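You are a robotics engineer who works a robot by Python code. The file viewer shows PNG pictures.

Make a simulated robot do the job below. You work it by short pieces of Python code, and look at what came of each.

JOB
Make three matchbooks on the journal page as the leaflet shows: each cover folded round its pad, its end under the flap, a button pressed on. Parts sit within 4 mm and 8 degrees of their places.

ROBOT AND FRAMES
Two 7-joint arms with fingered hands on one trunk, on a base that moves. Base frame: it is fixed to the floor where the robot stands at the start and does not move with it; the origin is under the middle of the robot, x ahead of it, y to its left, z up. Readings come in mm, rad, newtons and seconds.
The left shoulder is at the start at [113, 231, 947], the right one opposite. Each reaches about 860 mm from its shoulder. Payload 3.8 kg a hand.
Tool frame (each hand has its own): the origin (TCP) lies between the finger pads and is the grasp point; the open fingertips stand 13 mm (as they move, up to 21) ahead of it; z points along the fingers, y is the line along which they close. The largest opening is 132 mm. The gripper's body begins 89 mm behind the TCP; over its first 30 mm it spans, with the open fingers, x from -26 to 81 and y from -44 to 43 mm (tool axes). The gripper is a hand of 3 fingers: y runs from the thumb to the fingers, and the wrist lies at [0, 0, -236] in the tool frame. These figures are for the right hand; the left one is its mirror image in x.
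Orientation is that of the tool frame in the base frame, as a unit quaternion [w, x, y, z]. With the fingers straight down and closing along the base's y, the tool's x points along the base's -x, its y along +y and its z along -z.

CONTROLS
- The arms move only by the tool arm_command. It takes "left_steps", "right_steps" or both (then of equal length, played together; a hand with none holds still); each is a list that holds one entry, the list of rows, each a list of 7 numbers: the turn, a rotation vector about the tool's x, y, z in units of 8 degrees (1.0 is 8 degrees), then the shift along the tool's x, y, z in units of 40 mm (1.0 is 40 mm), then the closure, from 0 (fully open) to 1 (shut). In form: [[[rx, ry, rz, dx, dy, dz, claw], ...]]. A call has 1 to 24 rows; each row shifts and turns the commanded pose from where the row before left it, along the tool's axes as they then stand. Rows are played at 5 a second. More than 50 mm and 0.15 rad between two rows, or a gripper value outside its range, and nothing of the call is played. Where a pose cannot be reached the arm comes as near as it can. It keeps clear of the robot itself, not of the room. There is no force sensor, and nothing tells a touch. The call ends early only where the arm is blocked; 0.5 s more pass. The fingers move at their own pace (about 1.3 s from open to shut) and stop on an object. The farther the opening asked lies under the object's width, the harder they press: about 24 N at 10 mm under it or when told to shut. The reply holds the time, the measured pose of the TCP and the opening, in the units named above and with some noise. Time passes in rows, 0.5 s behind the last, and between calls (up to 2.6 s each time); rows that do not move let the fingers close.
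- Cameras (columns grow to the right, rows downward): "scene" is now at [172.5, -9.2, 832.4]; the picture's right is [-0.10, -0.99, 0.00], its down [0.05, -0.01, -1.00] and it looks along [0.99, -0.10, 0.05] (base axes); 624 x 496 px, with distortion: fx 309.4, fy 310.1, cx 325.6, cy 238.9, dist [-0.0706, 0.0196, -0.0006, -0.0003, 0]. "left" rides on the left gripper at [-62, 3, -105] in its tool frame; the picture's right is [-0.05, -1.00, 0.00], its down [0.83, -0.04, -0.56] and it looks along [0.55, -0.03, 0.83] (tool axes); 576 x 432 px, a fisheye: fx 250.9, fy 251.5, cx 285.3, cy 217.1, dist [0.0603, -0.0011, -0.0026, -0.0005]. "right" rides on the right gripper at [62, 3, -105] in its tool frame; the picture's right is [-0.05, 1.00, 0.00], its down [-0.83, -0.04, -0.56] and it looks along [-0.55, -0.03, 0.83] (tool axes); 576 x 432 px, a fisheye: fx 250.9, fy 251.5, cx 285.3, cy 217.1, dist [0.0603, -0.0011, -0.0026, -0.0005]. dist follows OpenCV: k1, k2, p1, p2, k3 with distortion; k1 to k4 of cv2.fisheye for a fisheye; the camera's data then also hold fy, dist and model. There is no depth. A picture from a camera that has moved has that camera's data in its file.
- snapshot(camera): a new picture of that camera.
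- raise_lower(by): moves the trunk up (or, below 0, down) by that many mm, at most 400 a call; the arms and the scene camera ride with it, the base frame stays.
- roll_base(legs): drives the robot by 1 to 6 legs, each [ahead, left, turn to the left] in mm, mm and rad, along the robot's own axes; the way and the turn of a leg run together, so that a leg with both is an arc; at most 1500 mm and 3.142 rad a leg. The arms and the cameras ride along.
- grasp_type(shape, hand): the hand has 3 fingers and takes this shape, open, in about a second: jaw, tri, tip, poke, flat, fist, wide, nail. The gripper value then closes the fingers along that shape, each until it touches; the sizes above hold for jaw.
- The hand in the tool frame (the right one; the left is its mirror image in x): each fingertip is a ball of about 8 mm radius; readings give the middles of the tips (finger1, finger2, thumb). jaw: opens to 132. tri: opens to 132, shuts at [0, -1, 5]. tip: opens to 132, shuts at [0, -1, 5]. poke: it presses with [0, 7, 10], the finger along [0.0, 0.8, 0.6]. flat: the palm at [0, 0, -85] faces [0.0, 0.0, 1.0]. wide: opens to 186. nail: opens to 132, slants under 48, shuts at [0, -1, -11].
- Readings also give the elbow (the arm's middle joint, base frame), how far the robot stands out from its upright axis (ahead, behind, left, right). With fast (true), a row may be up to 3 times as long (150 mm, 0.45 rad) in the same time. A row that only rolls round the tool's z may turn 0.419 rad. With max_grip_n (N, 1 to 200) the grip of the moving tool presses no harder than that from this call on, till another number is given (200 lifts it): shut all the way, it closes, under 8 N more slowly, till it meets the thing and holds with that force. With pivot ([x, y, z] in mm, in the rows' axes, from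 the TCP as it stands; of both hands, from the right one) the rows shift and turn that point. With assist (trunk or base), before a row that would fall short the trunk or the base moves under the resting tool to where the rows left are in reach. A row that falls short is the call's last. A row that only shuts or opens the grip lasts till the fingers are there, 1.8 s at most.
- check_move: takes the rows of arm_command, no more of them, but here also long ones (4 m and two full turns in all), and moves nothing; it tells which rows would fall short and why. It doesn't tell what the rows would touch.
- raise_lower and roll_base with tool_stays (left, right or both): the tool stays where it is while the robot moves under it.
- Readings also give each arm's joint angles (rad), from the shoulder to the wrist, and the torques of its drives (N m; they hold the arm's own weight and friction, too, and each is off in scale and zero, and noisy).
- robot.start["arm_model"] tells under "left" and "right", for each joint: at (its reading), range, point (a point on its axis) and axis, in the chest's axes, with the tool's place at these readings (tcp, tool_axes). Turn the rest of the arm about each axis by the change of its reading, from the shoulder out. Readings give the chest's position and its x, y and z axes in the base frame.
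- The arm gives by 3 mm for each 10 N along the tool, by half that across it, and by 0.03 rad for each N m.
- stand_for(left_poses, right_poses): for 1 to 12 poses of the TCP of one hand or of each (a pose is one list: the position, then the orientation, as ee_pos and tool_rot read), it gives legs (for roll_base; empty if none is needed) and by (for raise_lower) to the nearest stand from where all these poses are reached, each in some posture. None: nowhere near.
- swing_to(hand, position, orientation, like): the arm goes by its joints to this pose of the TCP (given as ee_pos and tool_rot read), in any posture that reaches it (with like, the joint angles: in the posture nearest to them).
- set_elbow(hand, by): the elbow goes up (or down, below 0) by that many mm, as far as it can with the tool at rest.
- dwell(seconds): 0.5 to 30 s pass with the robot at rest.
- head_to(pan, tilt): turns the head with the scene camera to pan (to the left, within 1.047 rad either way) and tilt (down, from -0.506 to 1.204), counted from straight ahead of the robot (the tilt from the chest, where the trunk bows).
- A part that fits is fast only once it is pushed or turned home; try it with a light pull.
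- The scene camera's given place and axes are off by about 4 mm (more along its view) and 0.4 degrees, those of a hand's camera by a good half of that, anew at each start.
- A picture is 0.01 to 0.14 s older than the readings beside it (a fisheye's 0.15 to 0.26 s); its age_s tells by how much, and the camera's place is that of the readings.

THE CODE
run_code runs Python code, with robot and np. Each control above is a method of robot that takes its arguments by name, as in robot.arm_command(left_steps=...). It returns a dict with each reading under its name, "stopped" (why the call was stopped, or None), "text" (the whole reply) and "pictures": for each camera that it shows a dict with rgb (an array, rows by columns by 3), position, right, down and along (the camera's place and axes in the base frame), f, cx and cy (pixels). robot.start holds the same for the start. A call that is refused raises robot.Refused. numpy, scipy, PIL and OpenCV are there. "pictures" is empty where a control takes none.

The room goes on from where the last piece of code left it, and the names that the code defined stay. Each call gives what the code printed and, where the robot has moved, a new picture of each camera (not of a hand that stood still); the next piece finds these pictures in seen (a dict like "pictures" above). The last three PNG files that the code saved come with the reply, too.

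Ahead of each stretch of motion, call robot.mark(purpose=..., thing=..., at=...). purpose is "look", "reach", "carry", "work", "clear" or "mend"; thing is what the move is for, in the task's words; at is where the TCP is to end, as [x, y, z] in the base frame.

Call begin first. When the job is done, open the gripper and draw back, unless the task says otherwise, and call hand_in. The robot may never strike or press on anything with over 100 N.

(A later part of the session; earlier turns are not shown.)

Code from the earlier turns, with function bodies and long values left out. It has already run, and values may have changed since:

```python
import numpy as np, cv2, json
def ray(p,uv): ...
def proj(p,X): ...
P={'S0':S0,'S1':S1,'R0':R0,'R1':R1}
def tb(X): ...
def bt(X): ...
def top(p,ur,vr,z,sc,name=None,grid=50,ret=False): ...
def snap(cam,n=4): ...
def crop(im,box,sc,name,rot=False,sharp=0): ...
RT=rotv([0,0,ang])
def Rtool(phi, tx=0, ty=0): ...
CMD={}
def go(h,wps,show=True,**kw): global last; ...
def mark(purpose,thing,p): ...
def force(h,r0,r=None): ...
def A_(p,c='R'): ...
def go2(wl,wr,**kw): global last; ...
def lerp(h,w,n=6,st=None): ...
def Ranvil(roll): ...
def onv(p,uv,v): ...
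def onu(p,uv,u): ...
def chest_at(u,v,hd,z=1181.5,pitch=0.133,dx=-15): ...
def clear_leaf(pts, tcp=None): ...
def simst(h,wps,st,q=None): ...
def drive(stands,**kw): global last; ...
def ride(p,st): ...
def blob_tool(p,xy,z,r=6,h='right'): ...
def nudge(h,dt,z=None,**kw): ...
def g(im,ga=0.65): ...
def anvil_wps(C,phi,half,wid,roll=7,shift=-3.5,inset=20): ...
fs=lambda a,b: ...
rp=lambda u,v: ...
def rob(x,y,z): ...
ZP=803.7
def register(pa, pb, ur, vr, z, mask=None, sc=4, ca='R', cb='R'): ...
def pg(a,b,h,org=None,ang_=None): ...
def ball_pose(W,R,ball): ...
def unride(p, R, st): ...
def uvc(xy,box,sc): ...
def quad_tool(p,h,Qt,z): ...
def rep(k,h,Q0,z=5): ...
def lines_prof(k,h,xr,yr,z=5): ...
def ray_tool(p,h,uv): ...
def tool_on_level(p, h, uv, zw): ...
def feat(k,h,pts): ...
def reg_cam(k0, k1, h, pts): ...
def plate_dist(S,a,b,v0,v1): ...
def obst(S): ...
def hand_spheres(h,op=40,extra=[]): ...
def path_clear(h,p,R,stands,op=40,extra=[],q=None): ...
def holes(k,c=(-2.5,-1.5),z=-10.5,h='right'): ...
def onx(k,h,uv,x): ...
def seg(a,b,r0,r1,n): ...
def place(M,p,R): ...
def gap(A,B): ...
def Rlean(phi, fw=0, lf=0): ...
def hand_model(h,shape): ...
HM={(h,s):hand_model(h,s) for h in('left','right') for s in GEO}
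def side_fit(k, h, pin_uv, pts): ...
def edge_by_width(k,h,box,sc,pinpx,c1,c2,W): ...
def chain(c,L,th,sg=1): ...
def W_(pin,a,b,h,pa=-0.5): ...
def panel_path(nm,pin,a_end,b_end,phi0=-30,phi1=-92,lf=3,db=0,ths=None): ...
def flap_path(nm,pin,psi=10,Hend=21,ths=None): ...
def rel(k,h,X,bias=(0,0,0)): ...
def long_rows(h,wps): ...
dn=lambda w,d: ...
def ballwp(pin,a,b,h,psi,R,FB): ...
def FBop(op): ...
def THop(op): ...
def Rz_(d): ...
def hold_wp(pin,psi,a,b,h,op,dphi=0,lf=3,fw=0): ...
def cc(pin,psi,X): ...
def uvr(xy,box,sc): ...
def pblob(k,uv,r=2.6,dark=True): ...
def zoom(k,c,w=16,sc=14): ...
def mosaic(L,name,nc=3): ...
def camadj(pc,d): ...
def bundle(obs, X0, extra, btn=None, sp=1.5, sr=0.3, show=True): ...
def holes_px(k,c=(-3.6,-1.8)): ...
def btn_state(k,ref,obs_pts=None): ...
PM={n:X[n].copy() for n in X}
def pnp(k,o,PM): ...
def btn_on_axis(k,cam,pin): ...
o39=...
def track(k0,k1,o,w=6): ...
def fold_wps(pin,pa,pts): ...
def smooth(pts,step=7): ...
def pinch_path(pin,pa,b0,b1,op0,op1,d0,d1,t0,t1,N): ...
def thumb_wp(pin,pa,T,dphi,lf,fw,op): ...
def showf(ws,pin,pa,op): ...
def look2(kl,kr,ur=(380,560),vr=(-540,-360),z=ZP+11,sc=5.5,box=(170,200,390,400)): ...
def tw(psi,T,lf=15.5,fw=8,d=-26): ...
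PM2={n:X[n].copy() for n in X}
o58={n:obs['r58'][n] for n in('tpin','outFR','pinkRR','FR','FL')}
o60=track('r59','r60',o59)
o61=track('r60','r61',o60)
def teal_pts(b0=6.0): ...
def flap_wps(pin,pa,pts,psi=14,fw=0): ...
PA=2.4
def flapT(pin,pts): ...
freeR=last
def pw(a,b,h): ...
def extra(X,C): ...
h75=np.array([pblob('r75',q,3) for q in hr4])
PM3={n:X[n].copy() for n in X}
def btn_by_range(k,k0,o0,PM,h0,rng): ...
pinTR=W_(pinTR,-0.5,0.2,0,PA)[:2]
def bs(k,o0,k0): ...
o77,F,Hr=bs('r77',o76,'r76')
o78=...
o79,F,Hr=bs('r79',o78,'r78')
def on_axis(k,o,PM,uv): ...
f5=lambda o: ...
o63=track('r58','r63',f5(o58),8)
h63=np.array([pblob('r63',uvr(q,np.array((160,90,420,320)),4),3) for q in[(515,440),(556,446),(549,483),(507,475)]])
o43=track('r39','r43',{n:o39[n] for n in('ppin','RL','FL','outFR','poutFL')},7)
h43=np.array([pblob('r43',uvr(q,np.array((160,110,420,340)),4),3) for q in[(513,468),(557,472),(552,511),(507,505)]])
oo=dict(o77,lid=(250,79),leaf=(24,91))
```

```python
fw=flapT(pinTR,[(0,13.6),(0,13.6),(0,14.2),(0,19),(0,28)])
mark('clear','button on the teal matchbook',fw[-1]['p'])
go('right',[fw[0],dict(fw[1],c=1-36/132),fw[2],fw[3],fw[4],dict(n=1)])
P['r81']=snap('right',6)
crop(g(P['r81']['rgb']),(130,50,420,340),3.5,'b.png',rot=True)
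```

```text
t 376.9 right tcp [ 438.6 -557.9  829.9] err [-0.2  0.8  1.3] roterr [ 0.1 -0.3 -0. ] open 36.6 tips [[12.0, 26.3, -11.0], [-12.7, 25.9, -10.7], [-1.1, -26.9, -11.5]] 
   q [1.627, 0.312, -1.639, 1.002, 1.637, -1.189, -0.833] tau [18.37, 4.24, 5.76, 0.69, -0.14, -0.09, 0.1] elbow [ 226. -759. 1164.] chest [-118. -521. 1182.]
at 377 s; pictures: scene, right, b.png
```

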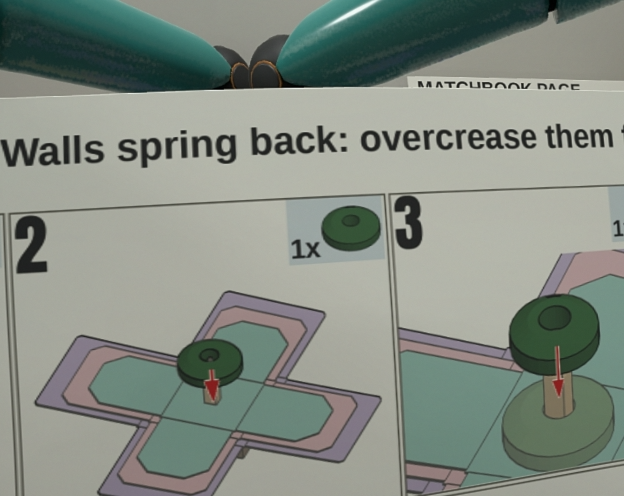

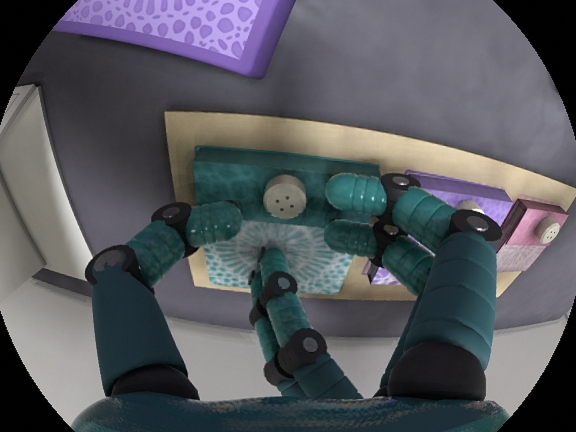

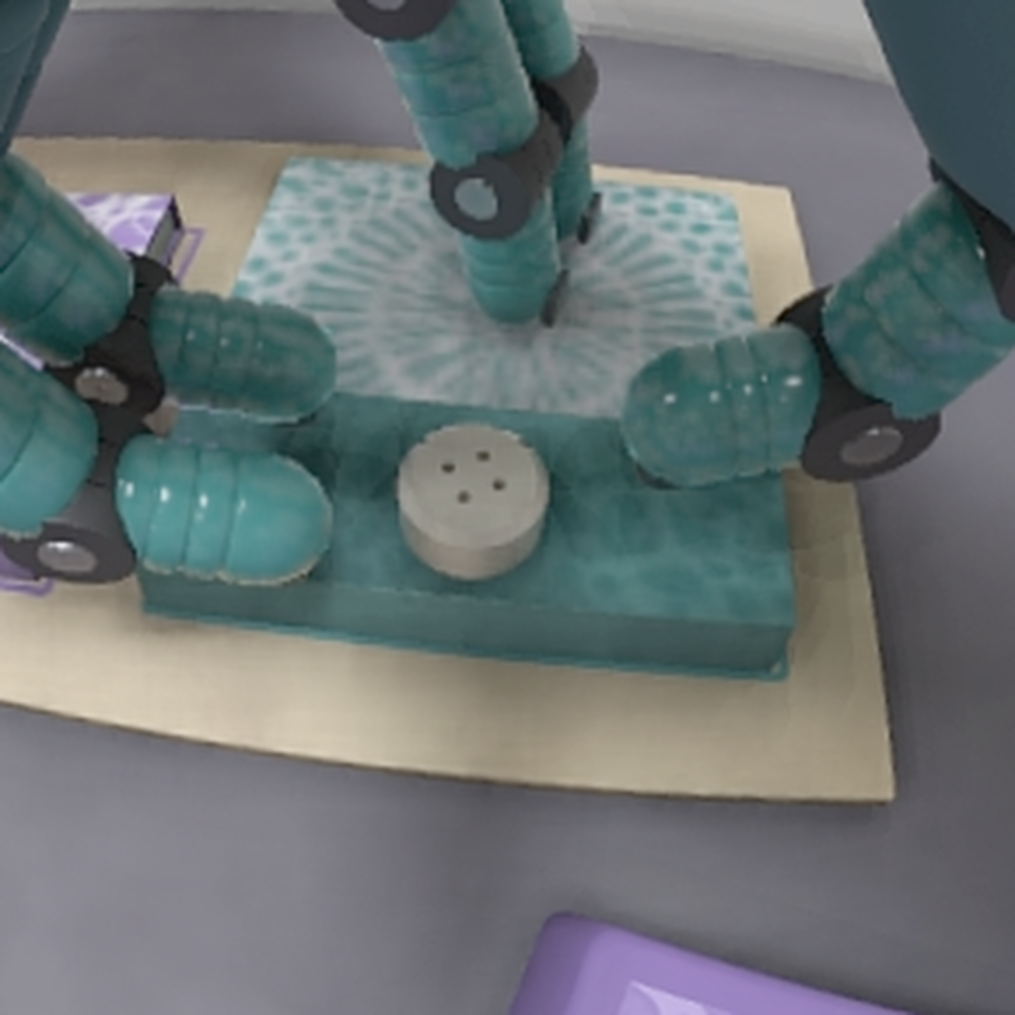

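```python
pl_,Rl_=CMD['left']; pr_,Rr_=CMD['right']
eL=dict(p=np.array([450,-455,945.]),R=Rlean(-95,0,0)); eR=dict(p=np.array([375,-660,950.]),R=Rtool(97),c=0.0)
WL=[dict(p=pl_+[0,0,12]),dict(p=pl_+[-1,2,40]),dict(p=pl_+[-10,8,70]),dict(eL,n=4),dict(n=2)]
WR=[dict(p=pr_+[-3,0,16]),dict(p=pr_+[-14,-8,44]),dict(p=pr_+[-28,-30,72]),dict(eR,n=4),dict(n=2)]
print([round(gap(place(HM['left','open'],a['p'],a.get('R',Rl_)),place(HM['right','nail'],b['p'],b.get('R',Rr_)))[0]) for a,b in list(zip(WL,WR))[:3]+list(zip(lerp('left',eL,4,(WL[2]['p'],Rl_)),lerp('right',eR,4,(WR[2]['p'],Rr_))))])
S=place(HM['right','open'],eR['p'],eR['R']); print({k:round((d-S[:,3]).min()) for k,d in obst(S[:,:3]).items()},gap(place(HM['left','open'],eL['p'],eL['R']),S)[0])
mark('clear','journal page',eR['p'])
go2(WL,WR)
P['l75']=snap('left',8); P['r82']=snap('right',8)
pl=A_(P['l75'],'L'); pl['rgb']=g(pl['rgb']); top(pl,(370,570),(-650,-290),ZP+11,3.6,'a.png',grid=0)
pr=A_(P['r82'],'R'); pr['rgb']=g(pr['rgb']); top(pr,(370,570),(-650,-290),ZP+11,3.6,'b.png',grid=0)
```

```text
[16, 27, 34, 44, 55, 70, 89]
{'front': 86, 'strut': 84, 'match': 69, 'wall': 193, 'table': 136} 62.77676163622408
t 379.1 left tcp [ 451.1 -454.4  944.5] err [ 1.1  0.6 -0.5] roterr [-0.1 -0.2  0. ] open 131.3 tips [[-12.1, 74.0, 4.6], [11.8, 73.1, 5.7], [0.9, -75.1, 3.7]] 
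   q [1.665, 0.724, -1.456, 1.292, 1.698, -1.422, -0.675] tau [16.67, 4.83, 6.67, -1.38, 0.12, -0.02, -0.13] elbow [ 262. -222. 1222.] chest [-118. -521. 1182.]
t 379.1 right tcp [ 375.2 -658.6  951.1] err [0.2 1.4 1.1] roterr [-0.2 -0.1  0. ] open 131.8 tips [[12.9, 74.5, 5.5], [-11.9, 74.1, 6.7], [0.0, -75.5, 4.2]] 
   q [1.754, 0.792, -1.566, 1.566, 1.754, -1.337, -0.679] tau [16.49, 3.31, 6.68, 0.17, -0.2, -0.04, 0.04] elbow [ 197. -888. 1250.] chest [-118. -521. 1182.]
at 379 s; pictures: scene, right, left, a.png, b.png
```

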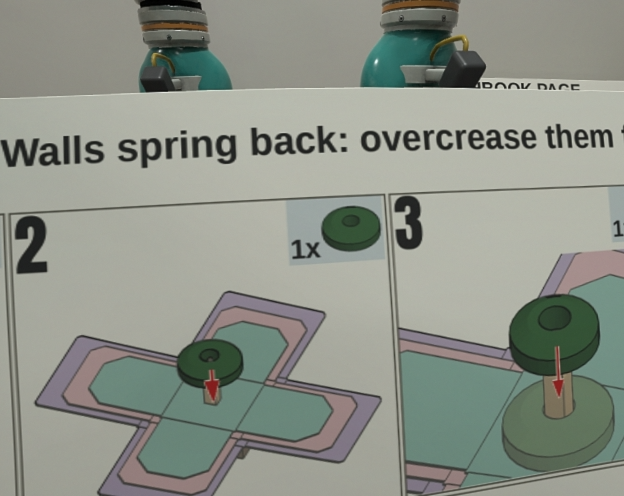

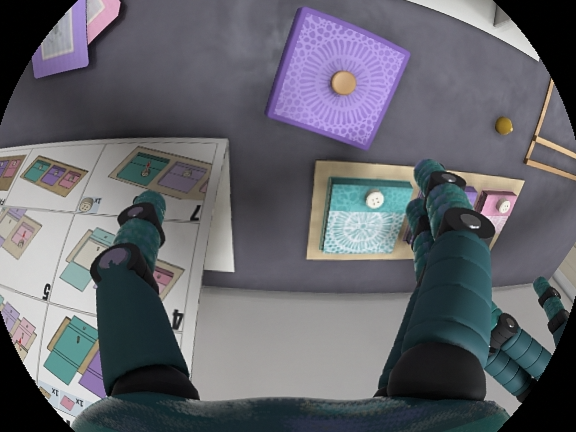

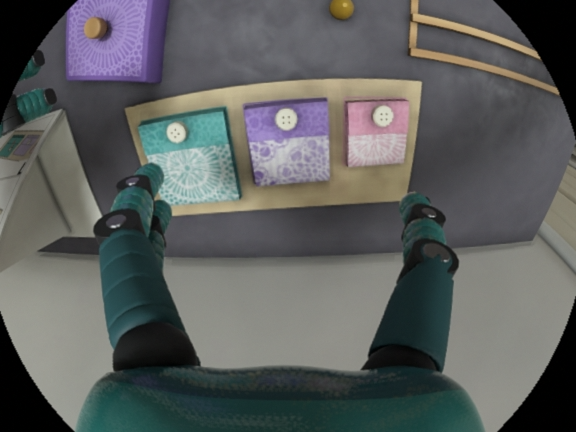

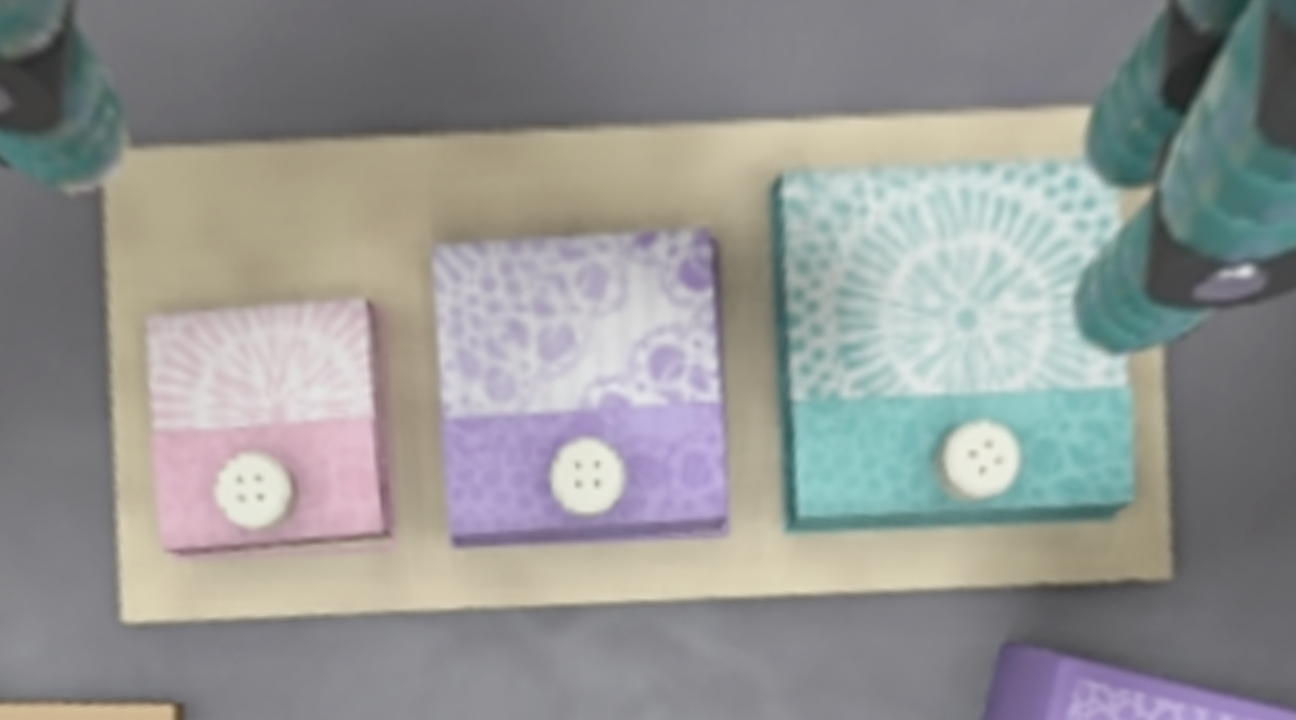

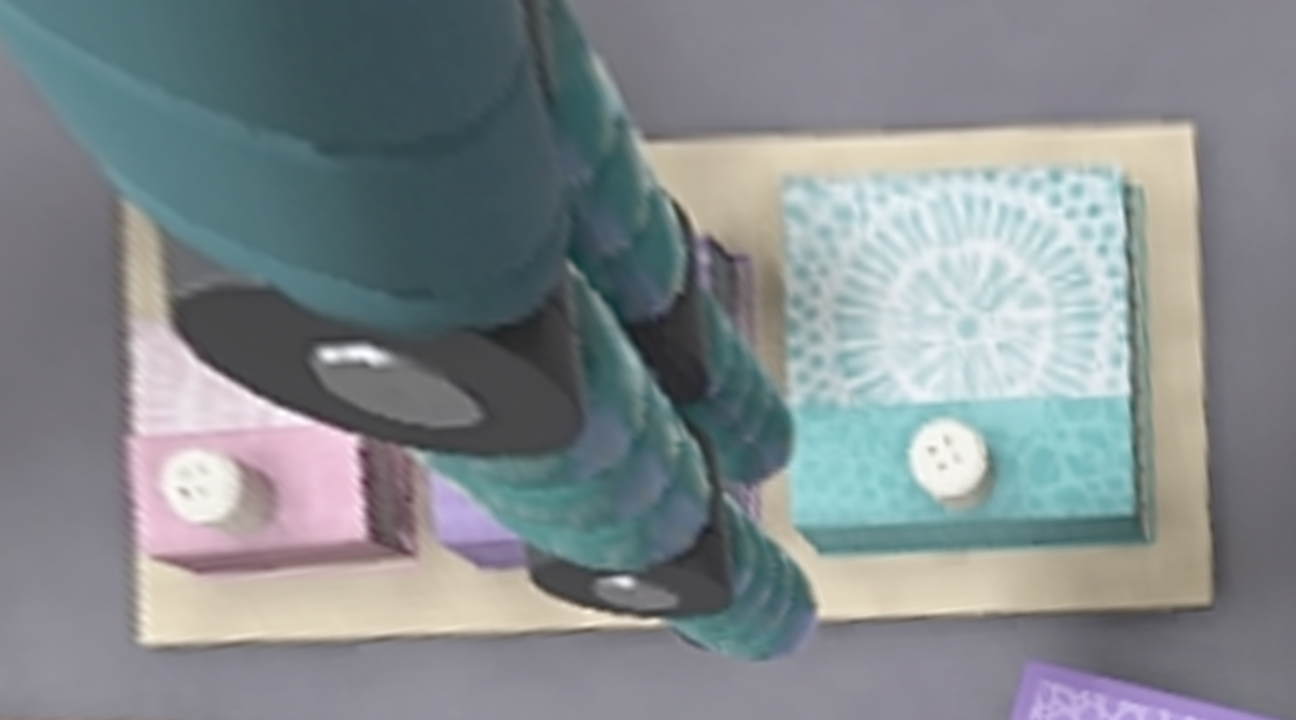

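```python
print(list(P.keys())[:30])
def sees(k):
    try:
        c={'l':'L','r':'R','s':'S'}[k[0]]; p=A_(P[k],c); uv=proj(p,bt(np.array([[430,-330,804],[500,-600,804],[500,-330,804],[430,-600,804.]]))); H,W=p['rgb'].shape[:2]
        return ((uv[:,0]>0)&(uv[:,0]<W)&(uv[:,1]>0)&(uv[:,1]<H)).all(), np.linalg.norm(tb(p['position'])-[470,-460,804]).round()
    except Exception as e: return False,0
ks=[k for k in list(P.keys())[:60] if sees(k)[0]]; print([(k,sees(k)[1]) for k in ks])
ims=[]
for k in ks[:5]+['l75']:
    p=A_(P[k],{'l':'L','r':'R','s':'S'}[k[0]]); p['rgb']=g(p['rgb']); I=top(p,(270,630),(-700,-270),ZP,1.2,grid=50,ret=True); cv2.putText(I,k,(40,40),0,0.7,(255,0,0),2); ims.append(I)
mosaic(ims,'a.png',3)
```

```text
['S0', 'S1', 'R0', 'R1', 'L0', 'L1', 'R2', 'L2', 'S2', 'S3', 'R3', 'L3', 'R4', 'S4', 'N50', 'N62', 'N78', 'N98', 'S5', 'R5', 'R6', 'S6', 'R7', 'S7', 'R8', 'S8', 'R9', 'R10', 'S10', 'L11']
[]
at 379 s; pictures: a.png
```

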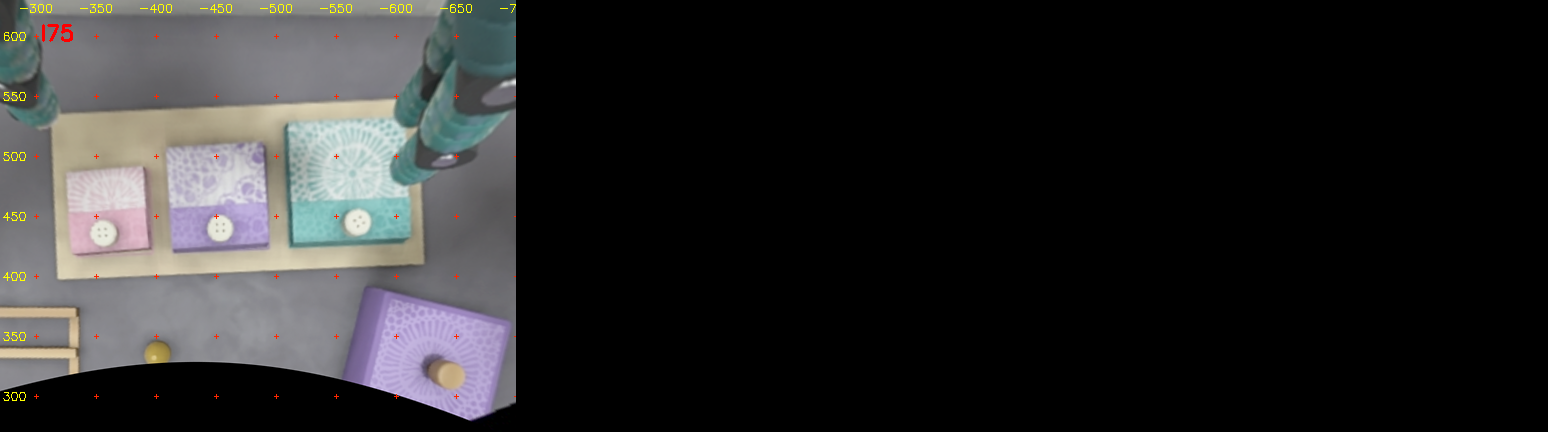

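```python
def sees(k):
    try:
        p=A_(P[k],k[0].upper()); uv=proj(p,bt(np.array([[430,-330,804],[500,-600,804],[500,-330,804],[430,-600,804.]]))); H,W=p['rgb'].shape[:2]
        return ((uv[:,0]>0)&(uv[:,0]<W)&(uv[:,1]>0)&(uv[:,1]<H)).all(), np.linalg.norm(tb(p['position'])-[470,-460,804]).round()
    except Exception as e: return False,0
ks=[k for k in list(P.keys())[:70] if sees(k)[0]]; print([(k,sees(k)[1]) for k in ks])
ks=[k for k in ks if sees(k)[1]<620]
ims=[]
for k in ks[:4]+['l75','r82']:
    p=A_(P[k],k[0].upper()); p['rgb']=g(p['rgb']); I=top(p,(270,630),(-700,-270),ZP,1.2,grid=50,ret=True); cv2.putText(I,k,(40,40),0,0.7,(255,0,0),2); ims.append(I)
mosaic(ims,'a.png',3)
```

```text
[('S0', np.float64(1193.0)), ('S1', np.float64(1196.0)), ('R0', np.float64(1012.0)), ('R1', np.float64(1124.0)), ('R2', np.float64(717.0)), ('S2', np.float64(668.0)), ('R3', np.float64(943.0)), ('R4', np.float64(800.0)), ('R5', np.float64(800.0)), ('R11', np.float64(863.0)), ('R12', np.float64(863.0)), ('R13', np.float64(864.0)), ('L14', np.float64(638.0)), ('R14', np.float64(546.0)), ('R15', np.float64(203.0)), ('R16', np.float64(172.0)), ('L16', np.float64(639.0)), ('R19', np.float64(208.0)), ('R20', np.float64(256.0)), ('R21', np.float64(214.0)), ('R22', np.float64(211.0)), ('R23', np.float64(225.0)), ('R24', np.float64(215.0)), ('R25', np.float64(212.0)), ('R26', np.float64(224.0)), ('R27', np.float64(226.0)), ('R28', np.float64(222.0)), ('R29', np.float64(242.0)), ('L30', np.float64(596.0)), ('L31', np.float64(583.0)), ('R31', np.float64(540.0)), ('R32', np.float64(540.0)), ('R33', np.float64(555.0)), ('R34', np.float64(541.0)), ('R40', np.float64(388.0))]
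at 379 s; pictures: a.png
```

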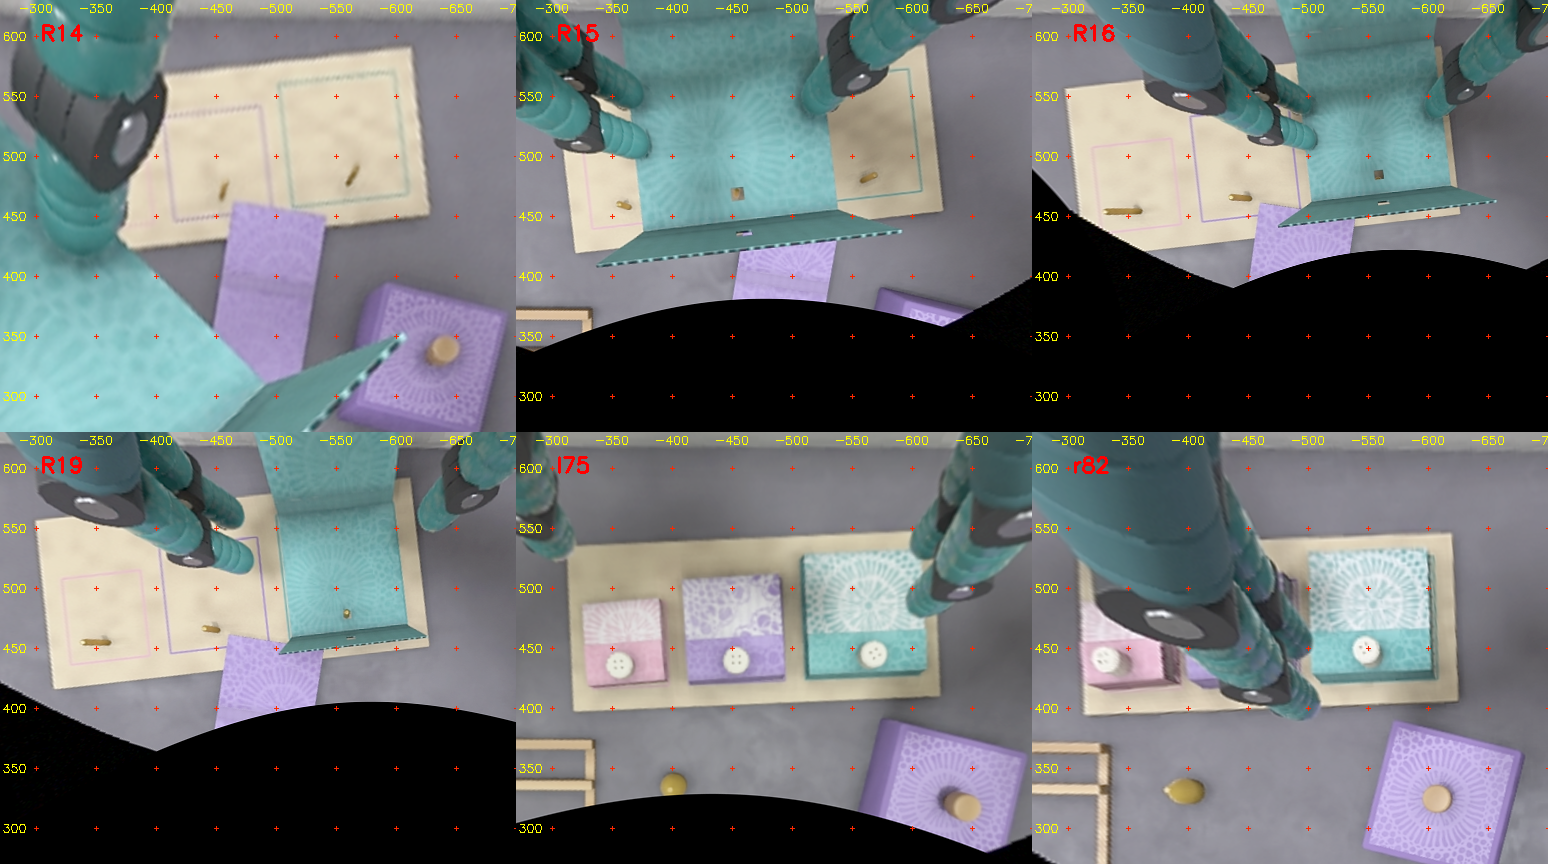

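Request:
hand_in()

```text
Handed in.
```

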